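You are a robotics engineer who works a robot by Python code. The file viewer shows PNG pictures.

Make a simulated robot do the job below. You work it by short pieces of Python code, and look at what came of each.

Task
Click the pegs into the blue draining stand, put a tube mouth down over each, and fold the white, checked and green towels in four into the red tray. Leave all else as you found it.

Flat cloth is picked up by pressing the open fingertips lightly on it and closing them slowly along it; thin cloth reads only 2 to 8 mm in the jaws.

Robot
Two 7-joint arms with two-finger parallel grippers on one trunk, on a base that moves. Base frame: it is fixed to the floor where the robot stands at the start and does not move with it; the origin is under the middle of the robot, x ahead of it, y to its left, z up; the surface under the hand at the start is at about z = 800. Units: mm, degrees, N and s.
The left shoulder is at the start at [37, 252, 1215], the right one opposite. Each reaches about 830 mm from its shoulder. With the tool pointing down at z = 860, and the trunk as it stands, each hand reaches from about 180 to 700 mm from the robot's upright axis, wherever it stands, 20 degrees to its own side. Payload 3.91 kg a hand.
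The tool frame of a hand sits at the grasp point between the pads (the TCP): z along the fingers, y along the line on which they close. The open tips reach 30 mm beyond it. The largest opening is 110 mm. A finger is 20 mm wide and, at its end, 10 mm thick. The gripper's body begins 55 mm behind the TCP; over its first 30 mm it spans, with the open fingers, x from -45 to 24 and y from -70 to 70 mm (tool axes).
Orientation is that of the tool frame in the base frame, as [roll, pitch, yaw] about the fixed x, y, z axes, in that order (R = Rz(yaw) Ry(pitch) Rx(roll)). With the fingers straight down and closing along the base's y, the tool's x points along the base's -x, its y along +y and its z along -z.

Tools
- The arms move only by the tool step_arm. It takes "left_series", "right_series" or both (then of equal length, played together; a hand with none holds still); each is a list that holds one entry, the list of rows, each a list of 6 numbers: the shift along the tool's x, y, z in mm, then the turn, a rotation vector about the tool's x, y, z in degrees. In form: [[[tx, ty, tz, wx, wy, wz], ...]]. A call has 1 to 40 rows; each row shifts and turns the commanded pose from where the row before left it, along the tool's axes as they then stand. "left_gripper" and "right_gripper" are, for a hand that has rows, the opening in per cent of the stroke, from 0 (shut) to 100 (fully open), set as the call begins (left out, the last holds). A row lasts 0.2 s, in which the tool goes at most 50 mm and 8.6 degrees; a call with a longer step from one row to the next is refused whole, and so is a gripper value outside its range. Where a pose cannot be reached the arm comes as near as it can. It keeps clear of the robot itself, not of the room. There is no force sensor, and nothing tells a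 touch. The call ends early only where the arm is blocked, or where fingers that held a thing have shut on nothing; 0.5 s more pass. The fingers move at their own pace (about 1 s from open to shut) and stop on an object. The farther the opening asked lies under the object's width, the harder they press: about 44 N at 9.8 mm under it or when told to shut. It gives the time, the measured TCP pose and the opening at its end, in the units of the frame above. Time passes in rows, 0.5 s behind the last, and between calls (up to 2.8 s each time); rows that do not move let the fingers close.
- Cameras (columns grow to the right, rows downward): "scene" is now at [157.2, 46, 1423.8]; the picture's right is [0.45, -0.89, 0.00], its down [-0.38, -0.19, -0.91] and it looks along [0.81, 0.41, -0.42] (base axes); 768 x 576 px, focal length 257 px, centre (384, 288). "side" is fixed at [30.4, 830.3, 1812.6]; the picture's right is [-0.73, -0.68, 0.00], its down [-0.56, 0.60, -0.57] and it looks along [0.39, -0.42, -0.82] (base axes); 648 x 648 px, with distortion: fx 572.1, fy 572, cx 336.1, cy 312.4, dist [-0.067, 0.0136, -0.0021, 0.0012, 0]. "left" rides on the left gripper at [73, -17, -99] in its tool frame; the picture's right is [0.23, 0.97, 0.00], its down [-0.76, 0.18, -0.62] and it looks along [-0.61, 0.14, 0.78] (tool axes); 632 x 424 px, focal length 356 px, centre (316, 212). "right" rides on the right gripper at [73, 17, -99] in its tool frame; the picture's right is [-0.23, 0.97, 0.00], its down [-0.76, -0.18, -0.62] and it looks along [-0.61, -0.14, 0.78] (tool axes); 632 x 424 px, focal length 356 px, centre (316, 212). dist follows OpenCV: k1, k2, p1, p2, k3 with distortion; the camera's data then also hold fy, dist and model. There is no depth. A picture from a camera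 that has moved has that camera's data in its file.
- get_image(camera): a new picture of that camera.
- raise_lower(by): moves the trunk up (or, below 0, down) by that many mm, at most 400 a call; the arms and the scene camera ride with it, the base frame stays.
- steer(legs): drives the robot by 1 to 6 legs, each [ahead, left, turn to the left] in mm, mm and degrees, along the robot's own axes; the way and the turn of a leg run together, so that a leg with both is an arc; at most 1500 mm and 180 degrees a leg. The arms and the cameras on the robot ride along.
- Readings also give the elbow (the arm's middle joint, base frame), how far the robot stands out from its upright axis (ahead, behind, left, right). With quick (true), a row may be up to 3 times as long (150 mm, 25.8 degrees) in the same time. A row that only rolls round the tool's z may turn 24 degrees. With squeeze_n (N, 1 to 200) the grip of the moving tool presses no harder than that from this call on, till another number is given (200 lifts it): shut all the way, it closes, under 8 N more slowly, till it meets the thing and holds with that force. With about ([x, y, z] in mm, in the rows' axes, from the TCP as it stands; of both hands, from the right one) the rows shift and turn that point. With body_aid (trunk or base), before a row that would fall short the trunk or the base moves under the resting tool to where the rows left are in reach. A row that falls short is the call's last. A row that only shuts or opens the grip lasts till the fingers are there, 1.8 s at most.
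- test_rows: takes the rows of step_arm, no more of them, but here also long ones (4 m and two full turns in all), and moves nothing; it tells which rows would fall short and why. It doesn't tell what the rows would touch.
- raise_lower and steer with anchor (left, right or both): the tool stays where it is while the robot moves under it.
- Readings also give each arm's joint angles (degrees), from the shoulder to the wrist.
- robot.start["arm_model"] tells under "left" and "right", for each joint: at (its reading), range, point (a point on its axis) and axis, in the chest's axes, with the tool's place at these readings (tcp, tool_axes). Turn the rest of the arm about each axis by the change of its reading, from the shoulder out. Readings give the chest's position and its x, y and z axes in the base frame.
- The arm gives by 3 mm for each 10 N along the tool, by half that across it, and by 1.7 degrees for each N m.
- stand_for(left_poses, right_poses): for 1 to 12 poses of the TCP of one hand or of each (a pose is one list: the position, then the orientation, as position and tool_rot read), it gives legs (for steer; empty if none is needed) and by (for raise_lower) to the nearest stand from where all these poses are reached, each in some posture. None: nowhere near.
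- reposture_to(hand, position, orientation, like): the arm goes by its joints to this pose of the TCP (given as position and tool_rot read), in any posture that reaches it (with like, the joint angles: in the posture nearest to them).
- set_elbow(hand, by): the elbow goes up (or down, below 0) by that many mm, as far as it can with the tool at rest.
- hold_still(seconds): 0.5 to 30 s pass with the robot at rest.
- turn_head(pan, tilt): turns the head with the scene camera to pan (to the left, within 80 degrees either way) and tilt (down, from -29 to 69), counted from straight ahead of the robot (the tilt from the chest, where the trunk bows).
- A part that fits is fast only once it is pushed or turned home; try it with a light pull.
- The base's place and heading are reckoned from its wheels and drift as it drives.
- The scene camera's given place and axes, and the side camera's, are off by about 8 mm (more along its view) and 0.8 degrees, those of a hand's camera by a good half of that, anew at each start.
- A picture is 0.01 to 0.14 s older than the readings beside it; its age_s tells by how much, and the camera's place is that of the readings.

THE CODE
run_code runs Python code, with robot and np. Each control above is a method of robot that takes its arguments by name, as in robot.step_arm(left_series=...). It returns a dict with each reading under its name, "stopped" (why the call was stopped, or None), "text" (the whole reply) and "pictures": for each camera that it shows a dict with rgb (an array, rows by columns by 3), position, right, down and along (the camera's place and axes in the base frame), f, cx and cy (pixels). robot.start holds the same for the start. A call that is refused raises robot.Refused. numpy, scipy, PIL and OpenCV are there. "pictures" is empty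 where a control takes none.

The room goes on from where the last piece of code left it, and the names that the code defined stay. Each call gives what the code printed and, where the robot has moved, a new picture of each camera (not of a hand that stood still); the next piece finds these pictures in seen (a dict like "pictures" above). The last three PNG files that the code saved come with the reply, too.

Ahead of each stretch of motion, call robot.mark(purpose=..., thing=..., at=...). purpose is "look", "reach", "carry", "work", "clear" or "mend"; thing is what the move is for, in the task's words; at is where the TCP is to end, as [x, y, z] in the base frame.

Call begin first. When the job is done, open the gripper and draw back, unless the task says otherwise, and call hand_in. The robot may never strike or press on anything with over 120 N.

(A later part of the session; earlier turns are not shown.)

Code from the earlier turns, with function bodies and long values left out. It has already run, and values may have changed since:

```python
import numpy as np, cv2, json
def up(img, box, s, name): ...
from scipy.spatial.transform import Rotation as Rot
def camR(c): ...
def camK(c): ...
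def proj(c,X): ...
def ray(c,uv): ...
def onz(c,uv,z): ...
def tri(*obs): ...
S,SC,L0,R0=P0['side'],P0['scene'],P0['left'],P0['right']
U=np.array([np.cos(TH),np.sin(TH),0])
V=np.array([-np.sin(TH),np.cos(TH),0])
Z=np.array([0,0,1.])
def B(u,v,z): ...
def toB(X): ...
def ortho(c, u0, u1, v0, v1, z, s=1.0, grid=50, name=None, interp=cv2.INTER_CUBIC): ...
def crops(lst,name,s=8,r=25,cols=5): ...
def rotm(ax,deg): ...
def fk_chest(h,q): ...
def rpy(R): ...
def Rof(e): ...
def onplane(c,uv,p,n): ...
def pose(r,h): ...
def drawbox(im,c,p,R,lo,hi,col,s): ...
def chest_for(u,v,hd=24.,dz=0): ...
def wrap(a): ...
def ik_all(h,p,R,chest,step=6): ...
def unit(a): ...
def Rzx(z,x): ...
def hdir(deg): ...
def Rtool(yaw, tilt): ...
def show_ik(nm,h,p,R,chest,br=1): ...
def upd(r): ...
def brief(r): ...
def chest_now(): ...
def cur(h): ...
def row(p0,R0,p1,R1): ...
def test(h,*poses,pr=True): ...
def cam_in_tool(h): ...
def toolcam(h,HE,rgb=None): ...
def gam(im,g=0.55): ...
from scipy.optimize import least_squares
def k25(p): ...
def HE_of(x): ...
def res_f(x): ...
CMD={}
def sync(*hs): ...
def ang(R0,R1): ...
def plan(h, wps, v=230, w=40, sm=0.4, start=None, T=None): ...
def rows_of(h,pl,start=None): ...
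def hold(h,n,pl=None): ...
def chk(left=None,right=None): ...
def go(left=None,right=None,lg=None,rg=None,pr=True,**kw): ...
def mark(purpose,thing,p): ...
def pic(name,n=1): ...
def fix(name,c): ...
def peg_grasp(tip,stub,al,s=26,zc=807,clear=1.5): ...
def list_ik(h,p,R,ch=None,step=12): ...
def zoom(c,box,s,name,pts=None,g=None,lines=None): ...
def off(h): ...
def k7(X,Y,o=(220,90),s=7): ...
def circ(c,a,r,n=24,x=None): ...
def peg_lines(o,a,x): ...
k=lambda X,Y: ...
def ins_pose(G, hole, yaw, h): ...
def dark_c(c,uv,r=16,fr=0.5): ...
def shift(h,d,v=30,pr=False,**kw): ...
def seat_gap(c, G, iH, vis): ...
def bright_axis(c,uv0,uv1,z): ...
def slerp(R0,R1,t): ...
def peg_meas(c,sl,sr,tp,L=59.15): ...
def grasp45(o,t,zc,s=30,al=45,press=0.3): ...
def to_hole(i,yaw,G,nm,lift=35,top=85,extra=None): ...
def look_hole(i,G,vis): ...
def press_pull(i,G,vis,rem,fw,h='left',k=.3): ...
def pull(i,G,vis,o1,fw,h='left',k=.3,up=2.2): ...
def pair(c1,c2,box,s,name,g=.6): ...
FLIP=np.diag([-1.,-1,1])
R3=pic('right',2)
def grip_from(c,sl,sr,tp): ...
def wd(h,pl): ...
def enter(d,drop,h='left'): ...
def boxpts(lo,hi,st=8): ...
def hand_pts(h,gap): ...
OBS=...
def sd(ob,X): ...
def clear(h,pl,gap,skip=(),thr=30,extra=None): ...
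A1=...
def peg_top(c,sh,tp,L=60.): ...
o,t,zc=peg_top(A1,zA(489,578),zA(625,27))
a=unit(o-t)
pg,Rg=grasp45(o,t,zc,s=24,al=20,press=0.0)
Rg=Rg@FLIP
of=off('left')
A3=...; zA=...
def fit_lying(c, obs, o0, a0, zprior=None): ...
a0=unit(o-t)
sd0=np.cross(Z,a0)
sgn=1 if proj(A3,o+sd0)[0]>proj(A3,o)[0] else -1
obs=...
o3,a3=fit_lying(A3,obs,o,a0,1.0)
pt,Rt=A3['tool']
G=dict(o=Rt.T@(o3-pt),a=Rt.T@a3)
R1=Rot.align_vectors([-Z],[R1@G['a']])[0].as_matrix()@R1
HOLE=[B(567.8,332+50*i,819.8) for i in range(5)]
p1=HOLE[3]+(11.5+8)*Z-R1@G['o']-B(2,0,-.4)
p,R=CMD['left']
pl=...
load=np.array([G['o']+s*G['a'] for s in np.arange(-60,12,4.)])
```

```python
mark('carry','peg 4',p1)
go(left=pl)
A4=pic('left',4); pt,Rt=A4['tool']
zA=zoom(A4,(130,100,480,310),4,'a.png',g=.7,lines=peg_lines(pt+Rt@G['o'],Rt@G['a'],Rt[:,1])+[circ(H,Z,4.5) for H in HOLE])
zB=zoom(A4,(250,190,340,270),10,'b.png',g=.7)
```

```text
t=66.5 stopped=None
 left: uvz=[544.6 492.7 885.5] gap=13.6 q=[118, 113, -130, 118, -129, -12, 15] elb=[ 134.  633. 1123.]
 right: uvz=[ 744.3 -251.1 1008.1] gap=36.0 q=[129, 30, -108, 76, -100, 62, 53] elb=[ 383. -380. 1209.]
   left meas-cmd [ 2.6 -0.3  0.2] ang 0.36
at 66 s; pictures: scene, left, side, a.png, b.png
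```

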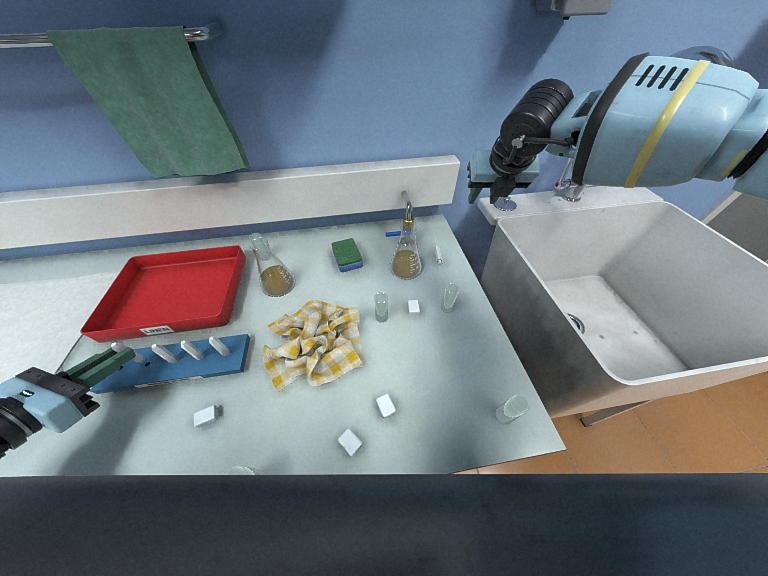

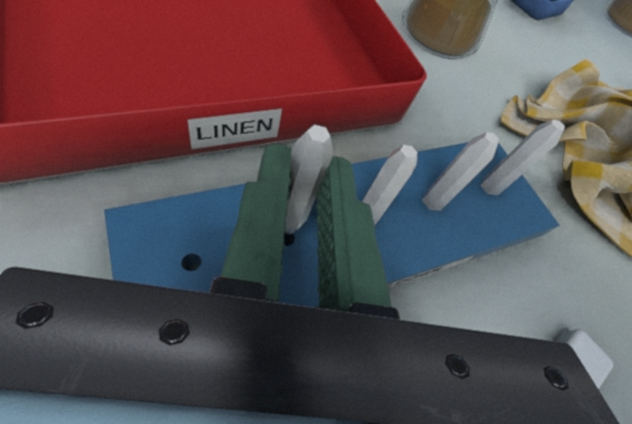

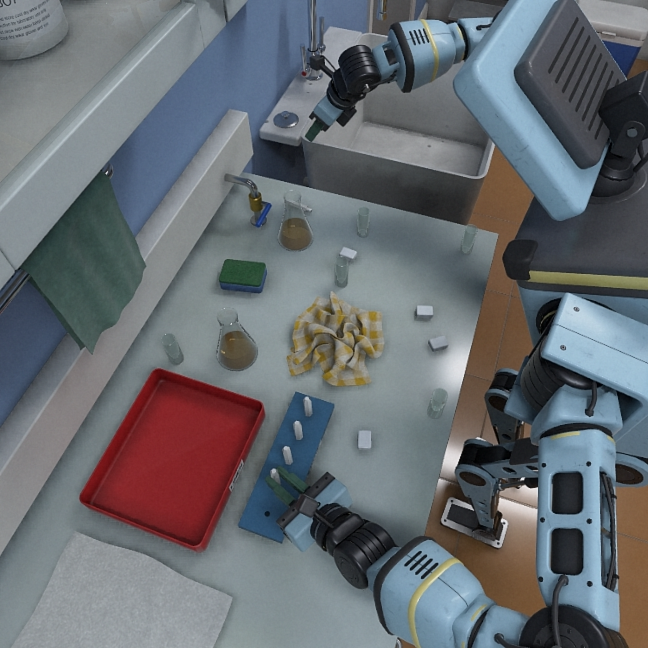

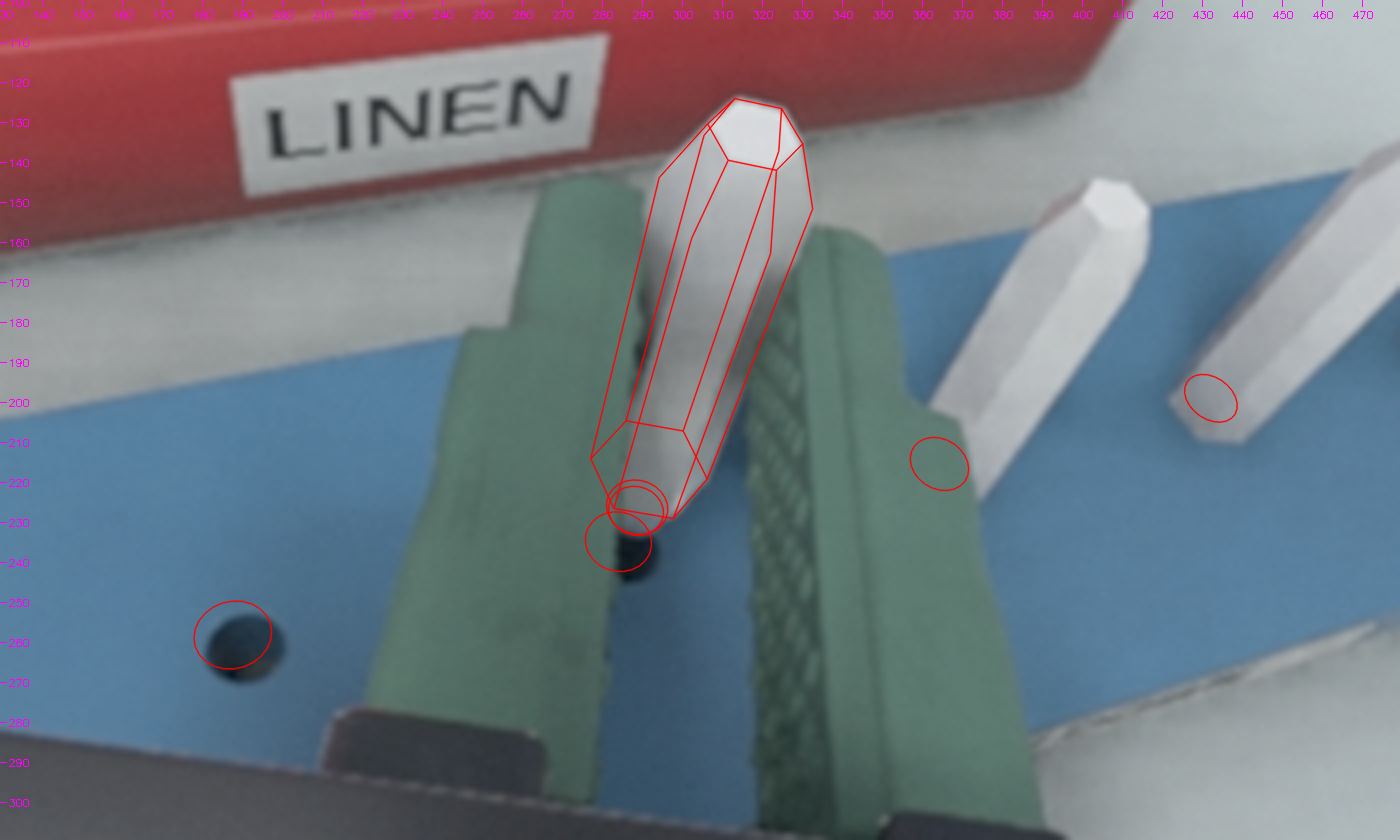

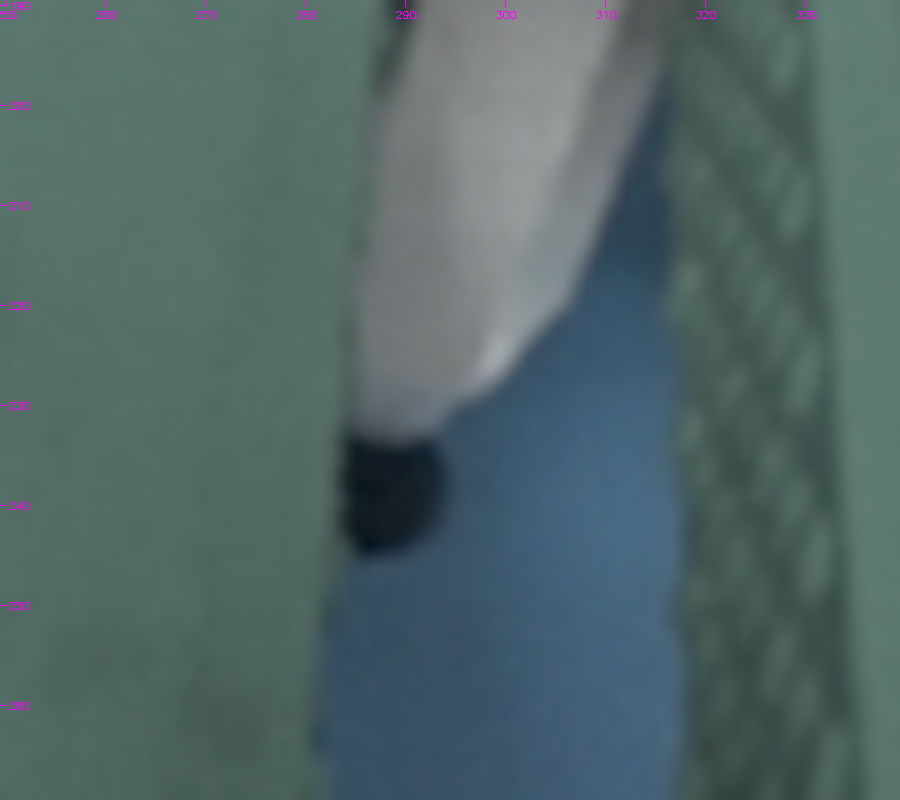

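```python
def fit_stand(c,obs):
    # obs: (hole index, height over plate, pixel, sigma)
    def mk(x): return [B(*x[:3])+50*(i-2)*hdir(90+x[3]) for i in range(5)]
    def res(x):
        H=mk(x); return np.concatenate([(proj(c,H[i]+hh*Z)-np.array(uv))/s for i,hh,uv,s in obs]+[[x[3]/2]])
    so=least_squares(res,[568,432,820,0]); print(so.x.round(2).tolist(),so.fun.round(1)); return mk(so.x)
zC=zoom(A4,(390,110,580,220),8,'b.png',g=.8)
Hn=fit_stand(A4,[(4,0,(190.7,261.3),.4),(3,0,(285.7,237.4),.5),(2,60,(408.4,150.2),1),(1,0,(433.2,200.6),1)])
print('hole',toB(Hn[3]),'stub',toB(pt+Rt@(G['o']+11.5*G['a'])))
zoom(A4,(130,100,600,310),3.5,'a.png',g=.7,lines=[l for H in Hn[:3] for l in peg_lines(H,-Z,hdir(70))]+[circ(H,Z,4.5) for H in Hn[3:]])
```

```text
[567.14, 431.06, 818.63, 0.52] [-0.5  0.1  0.6 -0.7  0.5  1.4 -0.6 -0.8  0.3]
hole [566.7 481.1 818.6] stub [567.5 480.9 828.2]
at 66 s; pictures: b.png, a.png
```

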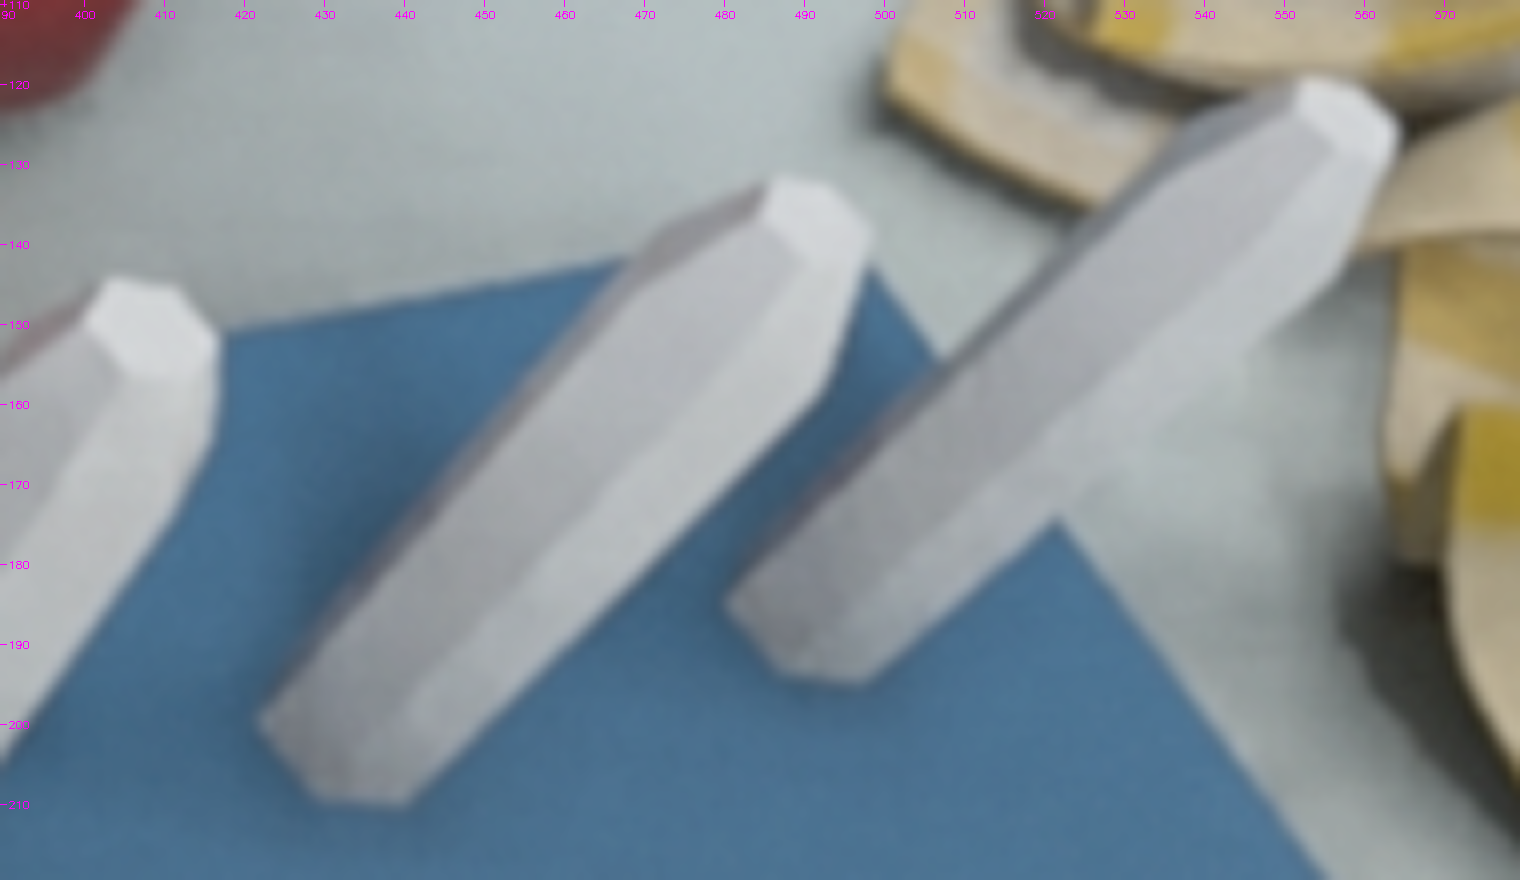

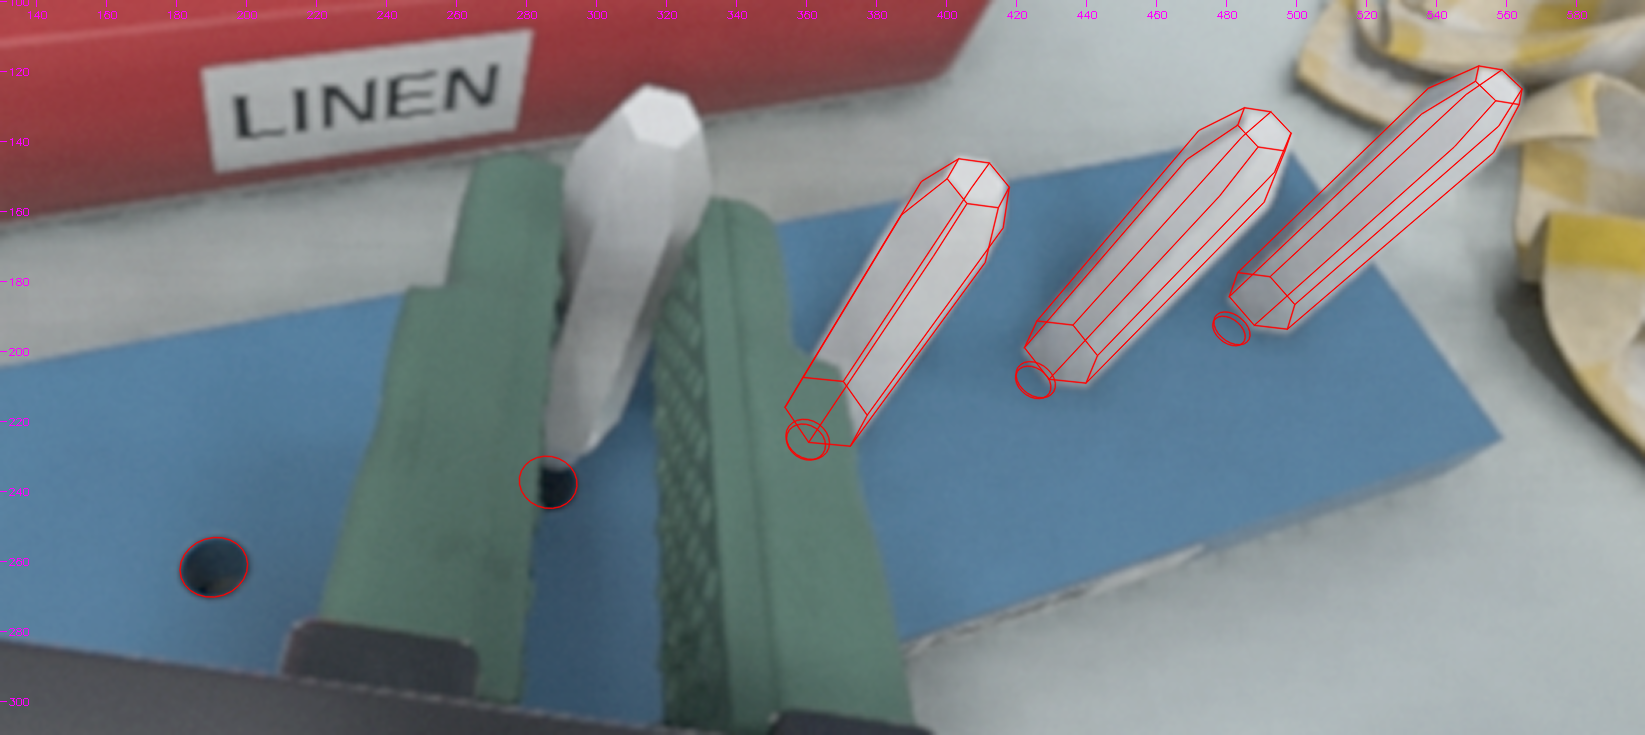

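```python
HOLE=Hn; fw=hdir(-25); mark('work','peg 4',CMD['left'][0]-21*Z)
e=enter(B(-.9,.2,0),11.9)
A5=pic('left',3); zoom(A5,(250,190,340,270),8,'b.png',g=.7)
if e<1.2:
    c1,o1=press_pull(3,G,[4],9.2-1.5,fw)
    if o1[2]<9:
        c2=pull(3,G,[4],o1,fw,up=2.0); pair(c1,c2,(150,110,460,280),2.7,'a.png')
```

```text
give [0.  0.7 0.2]
pressed: off [0.2 0.6 4. ] z 862.2 gap -0.49
pulled: off [ 2.6  0.7 -1.9] z 862.8 gap -0.19
at 69 s; pictures: scene, left, side, b.png, a.png
```

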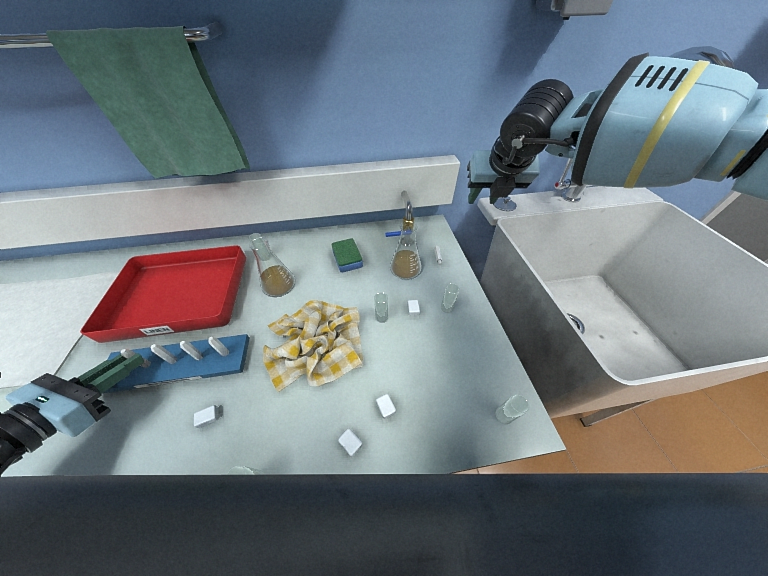

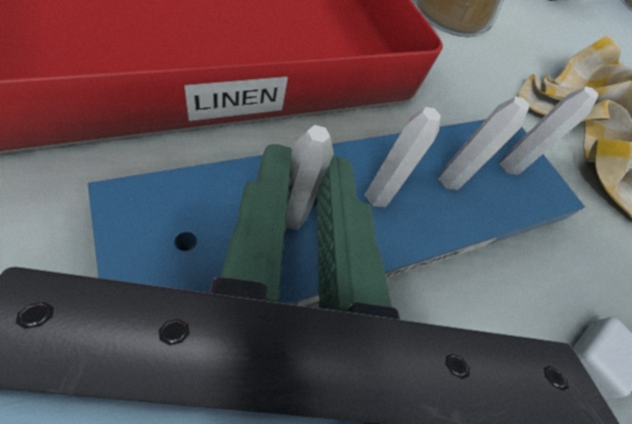

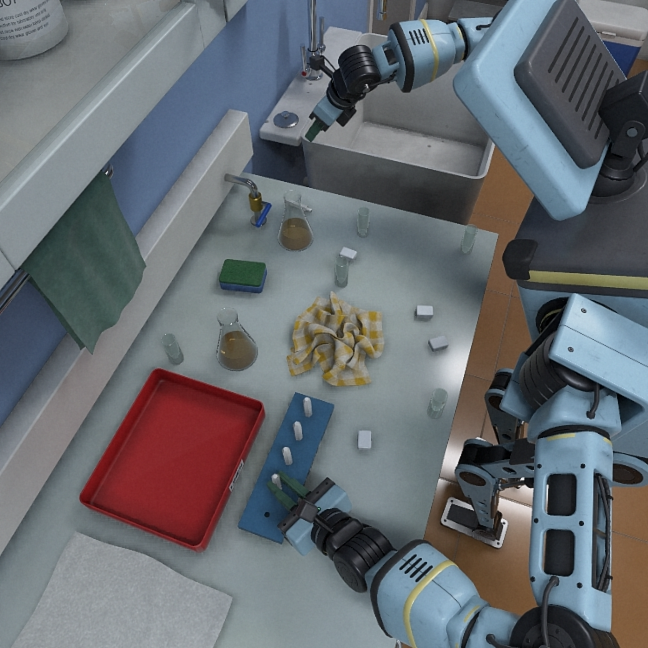

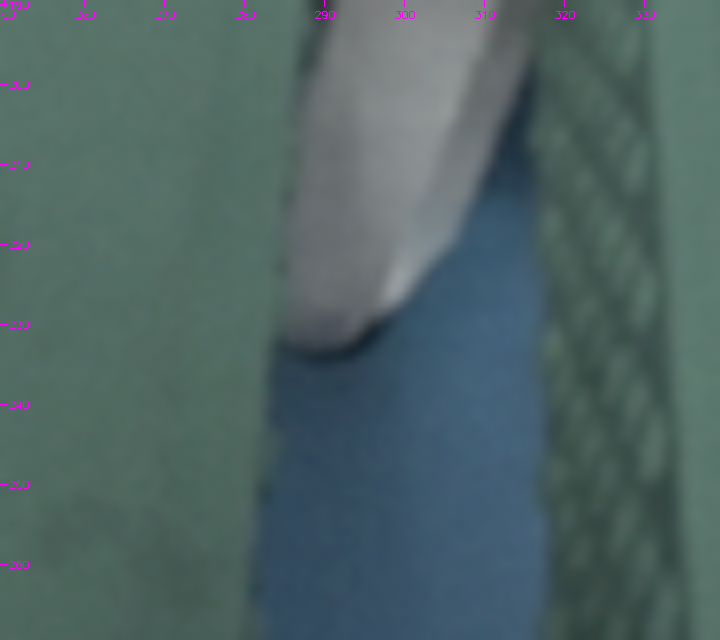

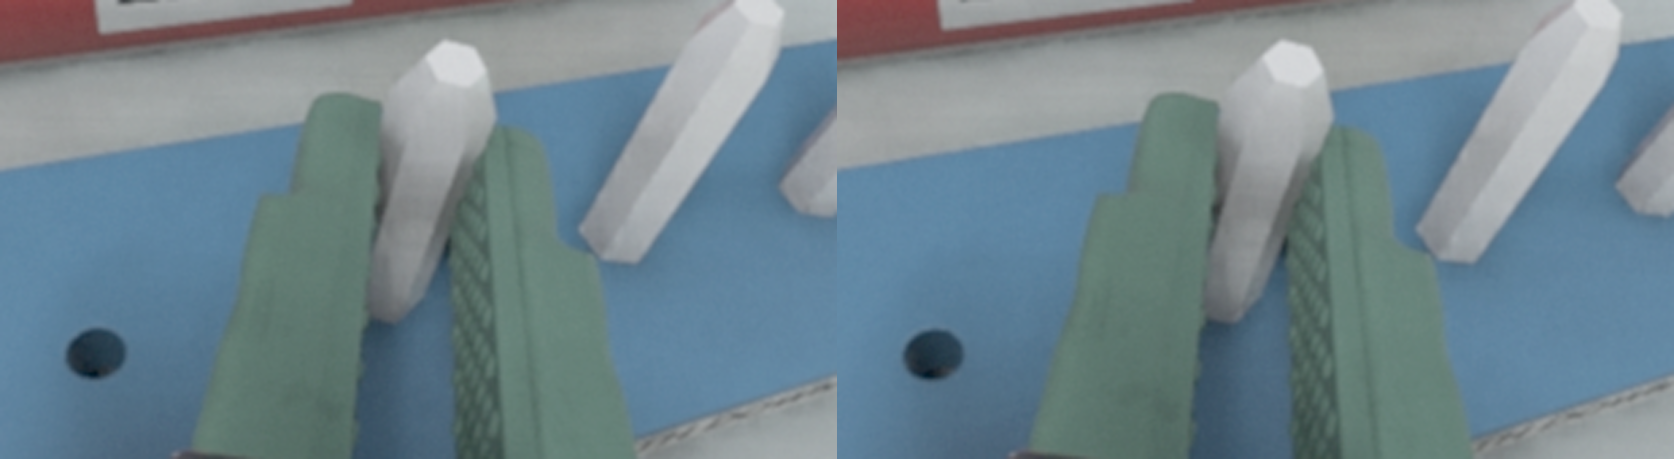

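```python
mark('clear','peg 4',CMD['left'][0]+45*Z)
shift('left',-1.8*Z,20)
go(left=hold('left',1),lg=32,pr=False)
Rel4=pic('left',3)
RP5a=pic('right',3)
zA=zoom(RP5a,(220,100,320,220),8,'a.png')
print(toB(onz(RP5a,(251.5,123),812)),toB(onz(RP5a,(267,184),812)))
print(toB(onz(R3,(261,227),809)),toB(onz(R3,(270,256),809)))
print('side',toB(onz(S,(311.5,210),806)),toB(onz(S,(286,199.5),806)))
```

```text
left uvz [543.8 494.  862.6] off [ 2.7  0.8 -0.3] ang 0.27 gap 13.6
[ 815.4 -199.7  812. ] [ 761.8 -190.8  812. ]
[ 735.9 -175.1  809. ] [ 806.5 -193.1  809. ]
side [ 751.5 -194.1  806. ] [ 824.8 -208.1  806. ]
at 70 s; pictures: scene, left, side, a.png
```

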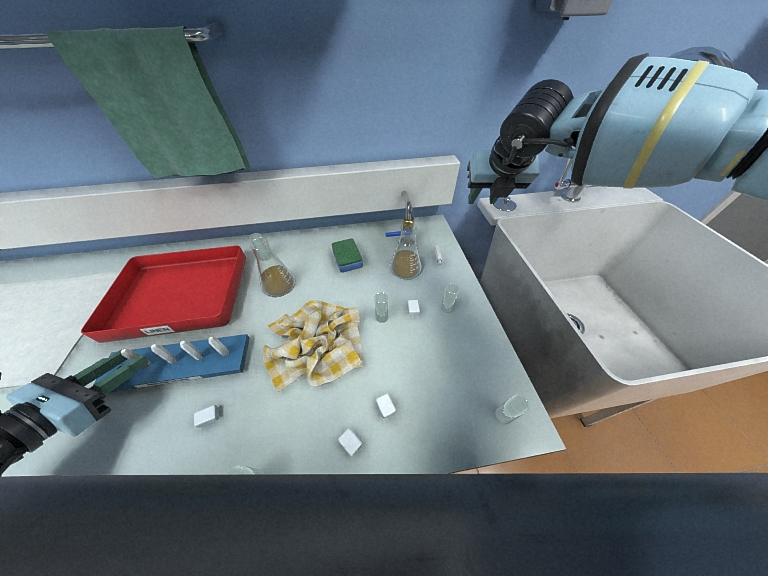

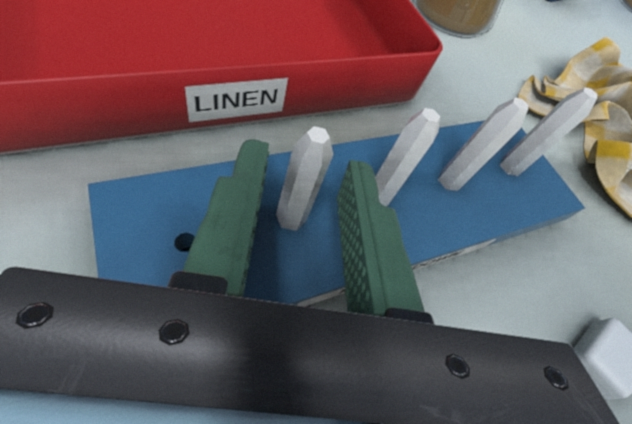

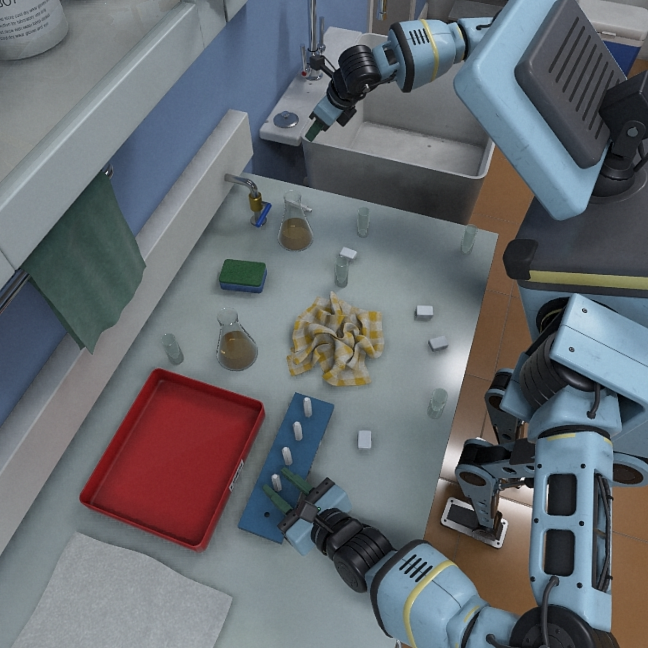

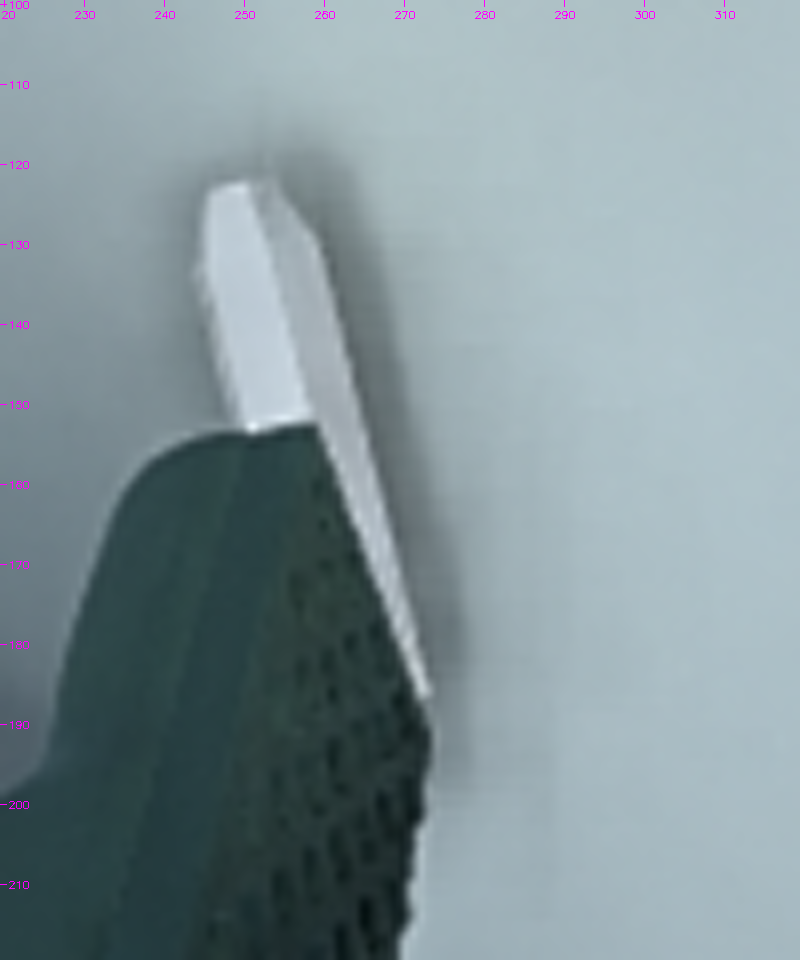

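```python
OBS['peg3']=('cyl',568,482,[(800,8),(880,8)])
def grasp_far(o,t,s=48,al=30,press=0.0):
    a=unit(o-t); ab=toB(a); R=Rtool(np.degrees(np.arctan2(-ab[1],-ab[0])),al)@FLIP; g=t+a*s
    d=(5.8+press-10*np.sin(np.radians(al)))/np.cos(np.radians(al)); return g+(d-30)*R[:,2],R
pg,Rg=grasp_far(B(756.5,-187.6,808),B(815.5,-198,808))
plR=plan('right',[(pg+B(-10,-15,110),Rg),(pg+50*Z,Rg,150)])
tdir=np.cos(np.radians(25))*V+np.sin(np.radians(25))*Z
OH=B(540,130,985)
RLh=Rtool(-90,65)@FLIP; pLw=OH+(60+55)*tdir
p,R=CMD['left']
plL=plan('left',[(p+55*Z,R,120),(B(560,400,990),slerp(R,RLh,.5)),(pLw,RLh)])
print(wd('left',plL)); clear('right',plR+[(pg,Rg)],30); clear('left',plL,32)
RRh=Rtool(90,55)@FLIP
test('right',(pg+50*Z,Rg),(pg,Rg),(pg+B(-20,-15,160),Rg),(B(600,-80,1020),slerp(Rg,RRh,.5)),(OH-25*RRh[:,2]+12*tdir,RRh))
Rv=Rtool(90,0)
test('left',(p+55*Z,R),(B(560,400,990),slerp(R,RLh,.5)),(pLw,RLh),(pLw-57*tdir,RLh),(pLw,RLh),(B(565,420,1020),slerp(RLh,Rv,.6)),(HOLE[4]+110*Z,Rv),(HOLE[4]+50*Z,Rv))
mark('reach','peg 5',pg)
if chk(left=plL,right=plR):
    go(left=plL,right=plR,rg=30)
    A1=pic('right',3); zA=zoom(A1,(250,40,400,240),6,'a.png')
```

```text
[387. 378. 368. 363. 363. 365. 370. 370. 365. 361. 361. 363. 364.]
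clear right {('flask2', 'body'): (15, 6), ('flask2', 'fing'): (23, 6), ('bench', 'fing'): (1, 6)}
clear left {('stand', 'fing'): (29, 0), ('peg2', 'fing'): (19, 0), ('peg3', 'fing'): (7, 1)}
every row is in reach
left hand would fall short: row 6, 7, 8 (row 6: joint 2, 5 at its end (1 is at the shoulder); short by 45.0 mm and 10.0 degrees; another posture of the arm reaches the last pose; with body_aid the robot looks for a place from which the rows are in reach)
test(13 rows): every row is in reach
t=73.4 stopped=None
 left: uvz=[ 541.   234.4 1033.5] gap=31.6 q=[-2, 131, -2, 121, -149, -44, 49] elb=[ 358.  533. 1326.]
 right: uvz=[ 752.3 -188.3  881.8] gap=29.8 q=[118, 20, -112, 71, -109, 54, 63] elb=[ 417. -333. 1146.]
   left meas-cmd [ 1.   0.2 -0.1] ang 0.39
   right meas-cmd [-1.6 -1.1 -1.4] ang 0.38
at 73 s; pictures: scene, right, left, side, a.png
```

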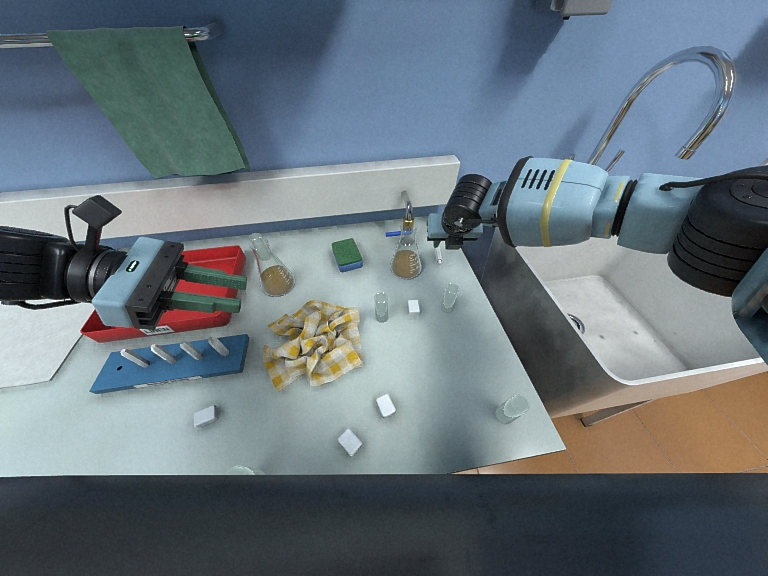

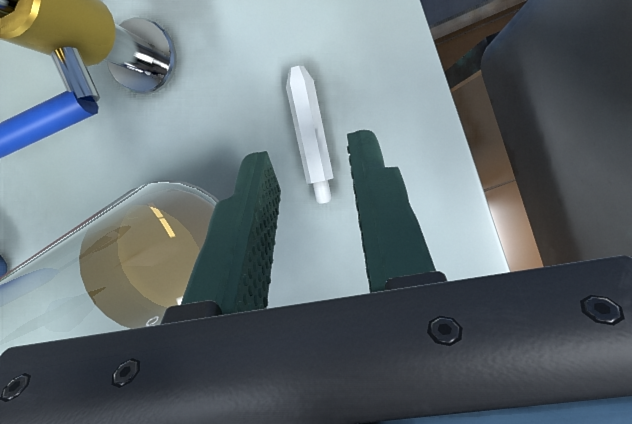

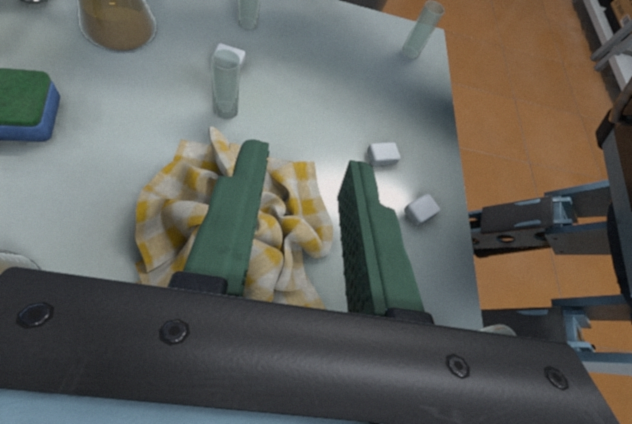

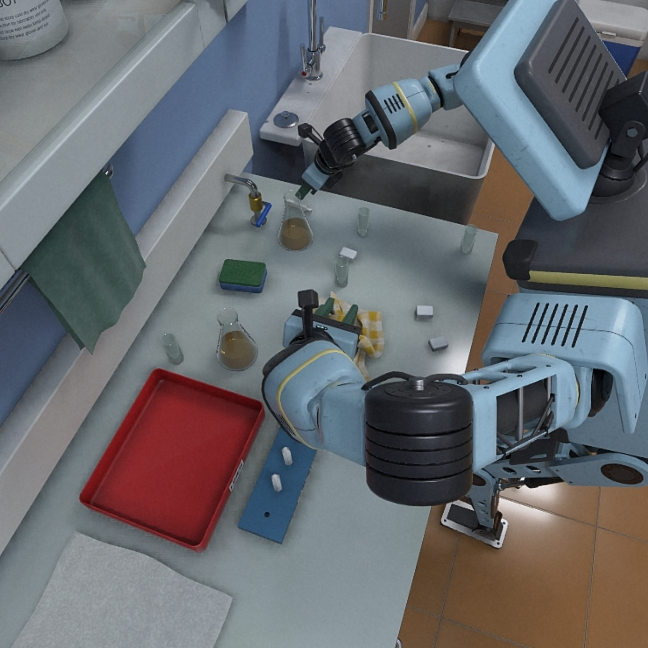

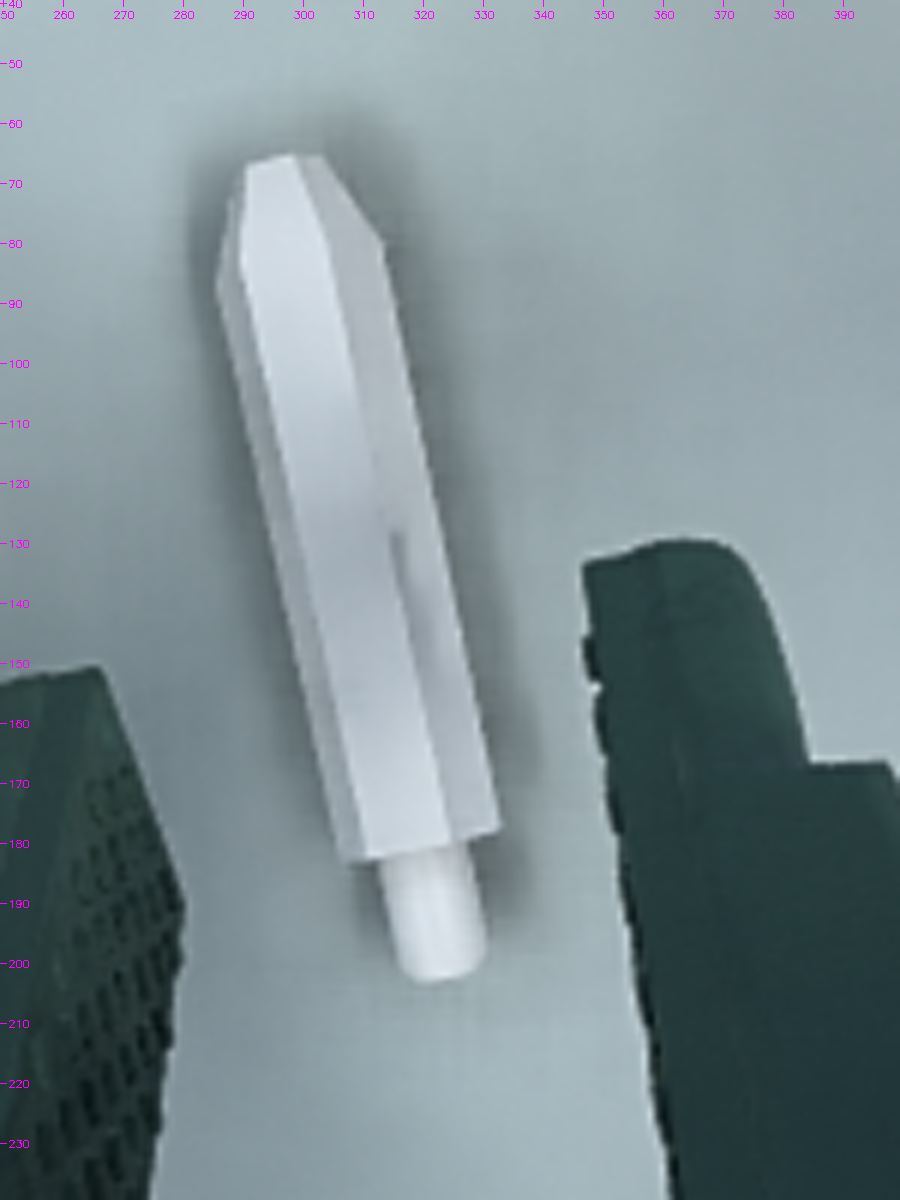

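```python
A1_P5=A1; LW=pic('left',3)
o,t,zc=peg_meas(A1,zA(340,864),zA(500,829),zA(270,159),L=60.)
pg,Rg=grasp_far(o,t,s=48,press=-0.3); print(toB(pg))
of=off('right')
pl=plan('right',[(pg-of+12*Z,Rg,120),(pg-of,Rg,50)])
clear('right',pl,26)
if chk(right=pl) and abs(zc-808)<6:
    go(right=pl,rg=26,pr=False); print(toB(off('right')))
    A2=pic('right',3); zA=zoom(A2,(250,20,400,240),5,'a.png')
```

```text
axis z 802.7 shoulder [ 758.1 -185.4  802.7] tip [ 817.3 -195.4  802.7] w 14.9
[ 755.5 -184.9  828.2]
clear right {('flask2', 'body'): (10, 4), ('flask2', 'fing'): (22, 4), ('bench', 'fing'): (-2, 4)}
test(5 rows): every row is in reach
[-1.9 -1.  -0.8]
at 75 s; pictures: scene, right, side, a.png
```

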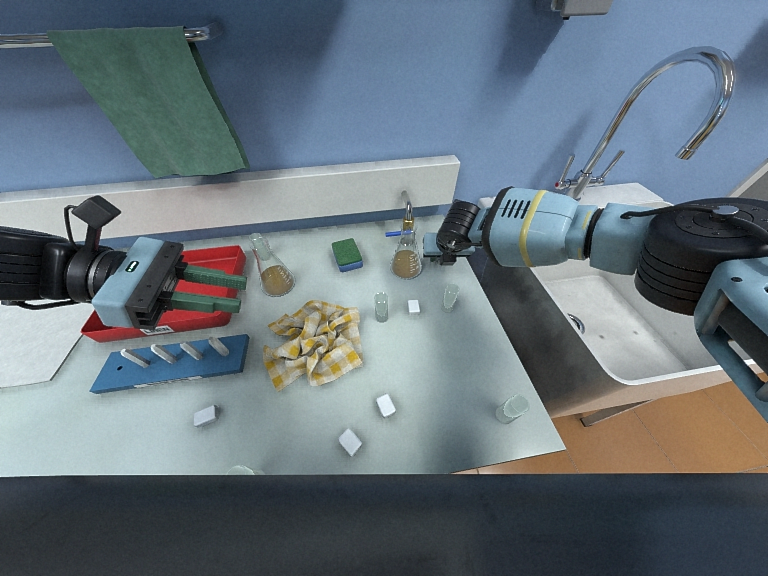

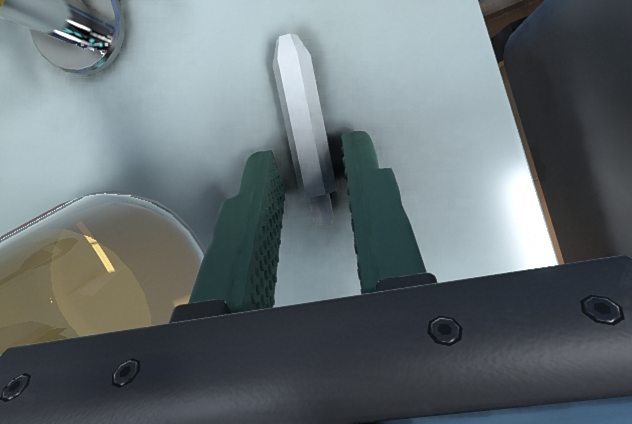

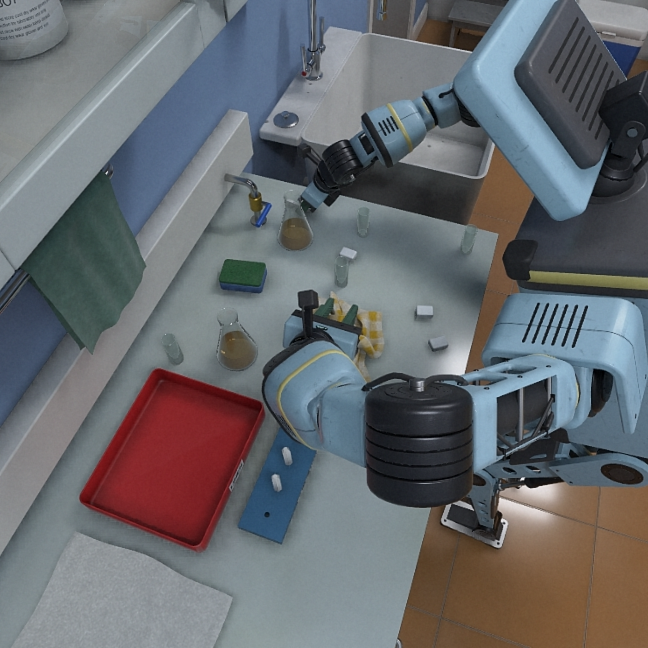

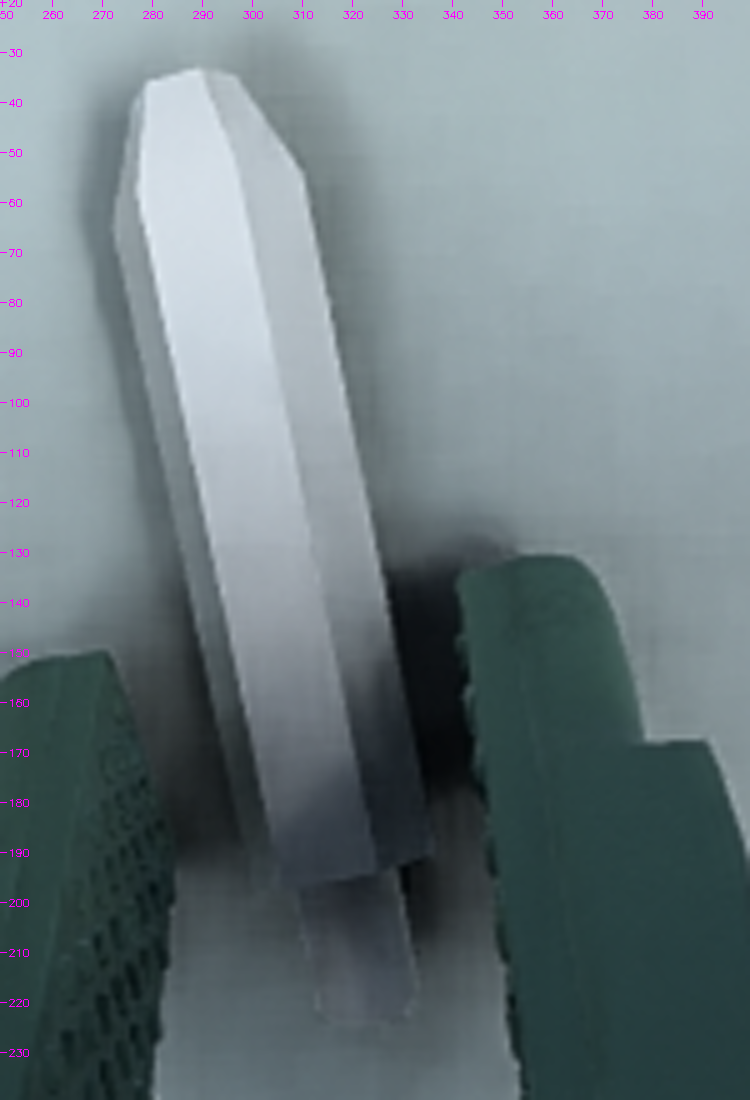

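```python
go(right=hold('right',1),rg=0)
A3=pic('right',3); zA=zoom(A3,(250,20,400,240),5,'a.png',g=.7)
p,R=CMD['left']
print('handover'); list_ik('left',pLw-57*tdir,RLh,step=20)
for yaw in (90,45,0,135,180):
    Rv=Rtool(yaw,0); print('vertical',yaw); list_ik('left',HOLE[4]+60*Z,Rv,step=40)
    test('left',(pLw-57*tdir,RLh),(pLw,RLh),(B(565,420,1020),slerp(RLh,Rv,.6)),(HOLE[4]+110*Z,Rv),(HOLE[4]+50*Z,Rv))
```

```text
t=75.3 stopped=None
 left: uvz=[ 540.9  235.  1033.2] gap=31.6 q=[-2, 131, -2, 121, -149, -44, 49] elb=[ 357.  534. 1326.]
 right: uvz=[ 755.2 -183.9  828.7] gap=13.6 q=[112, 18, -113, 66, -112, 49, 64] elb=[ 421. -319. 1113.]
   right meas-cmd [-1.9 -0.1 -0.9] ang 0.22
handover
  9 [46, 15, 11, 124, 87, -106, 144] [340. 375. 856.]
  9 [46, 15, 11, 124, -93, 106, -36] [340. 375. 856.]
  20 [44, 32, 1, 124, 95, -87, 143] [333. 462. 887.]
  20 [44, 32, 1, 124, -85, 87, -37] [333. 462. 887.]
  20 [46, 49, -11, 124, 104, -69, 140] [333. 533. 947.]
  20 [46, 49, -11, 124, -76, 69, -40] [333. 533. 947.]
  20 [57, 65, -31, 124, 116, -52, 133] [ 339.  580. 1026.]
  20 [57, 65, -31, 124, -64, 52, -47] [ 339.  580. 1026.]
  20 [98, 75, -81, 124, 135, -37, 119] [ 351.  597. 1116.]
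  20 [98, 75, -81, 124, -45, 37, -61] [ 351.  597. 1116.]
  6 [150, 68, -141, 124, -12, 28, -91] [ 368.  583. 1206.]
  20 [-30, 112, 39, 124, -12, 28, -91] [ 368.  583. 1206.]
  13 [-15, 127, 15, 124, -151, -31, 52] [ 388.  538. 1285.]
  20 [-15, 127, 15, 124, 29, 31, -128] [ 388.  538. 1285.]
  3 [-11, 144, 2, 124, -125, -44, 30] [ 407.  469. 1344.]
  3 [-11, 144, 2, 124, 55, 44, -150] [ 407.  469. 1344.]
vertical 90
  14 [26, 67, 6, 103, 69, -101, 109] [ 270.  605. 1022.]
  14 [26, 67, 6, 103, -111, 101, -71] [ 270.  605. 1022.]
  41 [-2, 98, 8, 103, 93, -69, 114] [ 293.  622. 1178.]
  41 [-2, 98, 8, 103, -87, 69, -66] [ 293.  622. 1178.]
  19 [-6, 128, -15, 103, 124, -38, 102] [ 363.  548. 1300.]
  19 [-6, 128, -15, 103, -56, 38, -78] [ 363.  548. 1300.]
  21 [138, 2, 126, 103, -108, -51, 7] [ 508.  292. 1255.]
  14 [110, -9, 97, 103, -82, -83, 4] [ 515.  230. 1109.]
left hand would fall short: row 3, 4, 5 (row 3: joint 2, 5 at its end (1 is at the shoulder); short by 47.0 mm and 10.0 degrees; another posture of the arm reaches the last pose; with body_aid the robot looks for a place from which the rows are in reach)
vertical 45
  14 [26, 67, 6, 103, 69, -101, 64] [ 270.  605. 1022.]
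  14 [26, 67, 6, 103, -111, 101, -116] [ 270.  605. 1022.]
  41 [-2, 98, 8, 103, 93, -69, 69] [ 293.  622. 1178.]
  41 [-2, 98, 8, 103, -87, 69, -111] [ 293.  622. 1178.]
  19 [-6, 128, -15, 103, 124, -38, 57] [ 363.  548. 1300.]
  19 [-6, 128, -15, 103, -56, 38, -123] [ 363.  548. 1300.]
  21 [138, 2, 126, 103, -108, -51, -38] [ 508.  292. 1255.]
  21 [138, 2, 126, 103, 72, 51, 142] [ 508.  292. 1255.]
  14 [110, -9, 97, 103, -82, -83, -41] [ 515.  230. 1109.]
  14 [110, -9, 97, 103, 98, 83, 139] [ 515.  230. 1109.]
left hand would fall short: row 3, 4, 5 (row 3: joint 2, 5 at its end (1 is at the shoulder); short by 61.0 mm and 16.0 degrees; another posture of the arm reaches the last pose; with body_aid the robot looks for a place from which the rows are in reach)
vertical 0
  14 [26, 67, 6, 103, 69, -101, 19] [ 270.  605. 1022.]
  11 [26, 67, 6, 103, -111, 101, -161] [ 270.  605. 1022.]
  41 [-2, 98, 8, 103, 93, -69, 24] [ 293.  622. 1178.]
  16 [-2, 98, 8, 103, -87, 69, -156] [ 293.  622. 1178.]
  19 [-6, 128, -15, 103, 124, -38, 12] [ 363.  548. 1300.]
  4 [-6, 128, -15, 103, -56, 38, -168] [ 363.  548. 1300.]
  21 [138, 2, 126, 103, -108, -51, -83] [ 508.  292. 1255.]
  21 [138, 2, 126, 103, 72, 51, 97] [ 508.  292. 1255.]
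  14 [110, -9, 97, 103, -82, -83, -86] [ 515.  230. 1109.]
  14 [110, -9, 97, 103, 98, 83, 94] [ 515.  230. 1109.]
left hand would fall short: row 3, 4, 5 (row 3: joint 2, 5 at its end (1 is at the shoulder); short by 70.0 mm and 25.0 degrees; another posture of the arm reaches the last pose; with body_aid the robot looks for a place from which the rows are in reach)
vertical 135
  14 [26, 67, 6, 103, 69, -101, 154] [ 270.  605. 1022.]
  14 [26, 67, 6, 103, -111, 101, -26] [ 270.  605. 1022.]
  13 [-2, 98, 8, 103, 93, -69, 159] [ 293.  622. 1178.]
  41 [-2, 98, 8, 103, -87, 69, -21] [ 293.  622. 1178.]
  19 [-6, 128, -15, 103, 124, -38, 147] [ 363.  548. 1300.]
  19 [-6, 128, -15, 103, -56, 38, -33] [ 363.  548. 1300.]
  21 [138, 2, 126, 103, -108, -51, 52] [ 508.  292. 1255.]
  21 [138, 2, 126, 103, 72, 51, -128] [ 508.  292. 1255.]
  14 [110, -9, 97, 103, -82, -83, 49] [ 515.  230. 1109.]
  14 [110, -9, 97, 103, 98, 83, -131] [ 515.  230. 1109.]
left hand would fall short: row 3, 4, 5 (row 3: joint 2, 5 at its end (1 is at the shoulder); short by 30.0 mm and 8.0 degrees; another posture of the arm reaches the last pose; with body_aid the robot looks for a place from which the rows are in reach)
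vertical 180
  11 [26, 67, 6, 103, 69, -101, -161] [ 270.  605. 1022.]
  14 [26, 67, 6, 103, -111, 101, 19] [ 270.  605. 1022.]
  16 [-2, 98, 8, 103, 93, -69, -156] [ 293.  622. 1178.]
  41 [-2, 98, 8, 103, -87, 69, 24] [ 293.  622. 1178.]
  4 [-6, 128, -15, 103, 124, -38, -168] [ 363.  548. 1300.]
  19 [-6, 128, -15, 103, -56, 38, 12] [ 363.  548. 1300.]
  21 [138, 2, 126, 103, -108, -51, 97] [ 508.  292. 1255.]
  21 [138, 2, 126, 103, 72, 51, -83] [ 508.  292. 1255.]
  14 [110, -9, 97, 103, -82, -83, 94] [ 515.  230. 1109.]
  14 [110, -9, 97, 103, 98, 83, -86] [ 515.  230. 1109.]
left hand would fall short: row 3, 4, 5 (row 3: joint 2, 5 at its end (1 is at the shoulder); short by 11.0 mm and 4.0 degrees; another posture of the arm reaches the last pose; with body_aid the robot looks for a place from which the rows are in reach)
at 75 s; pictures: scene, right, side, a.png
```

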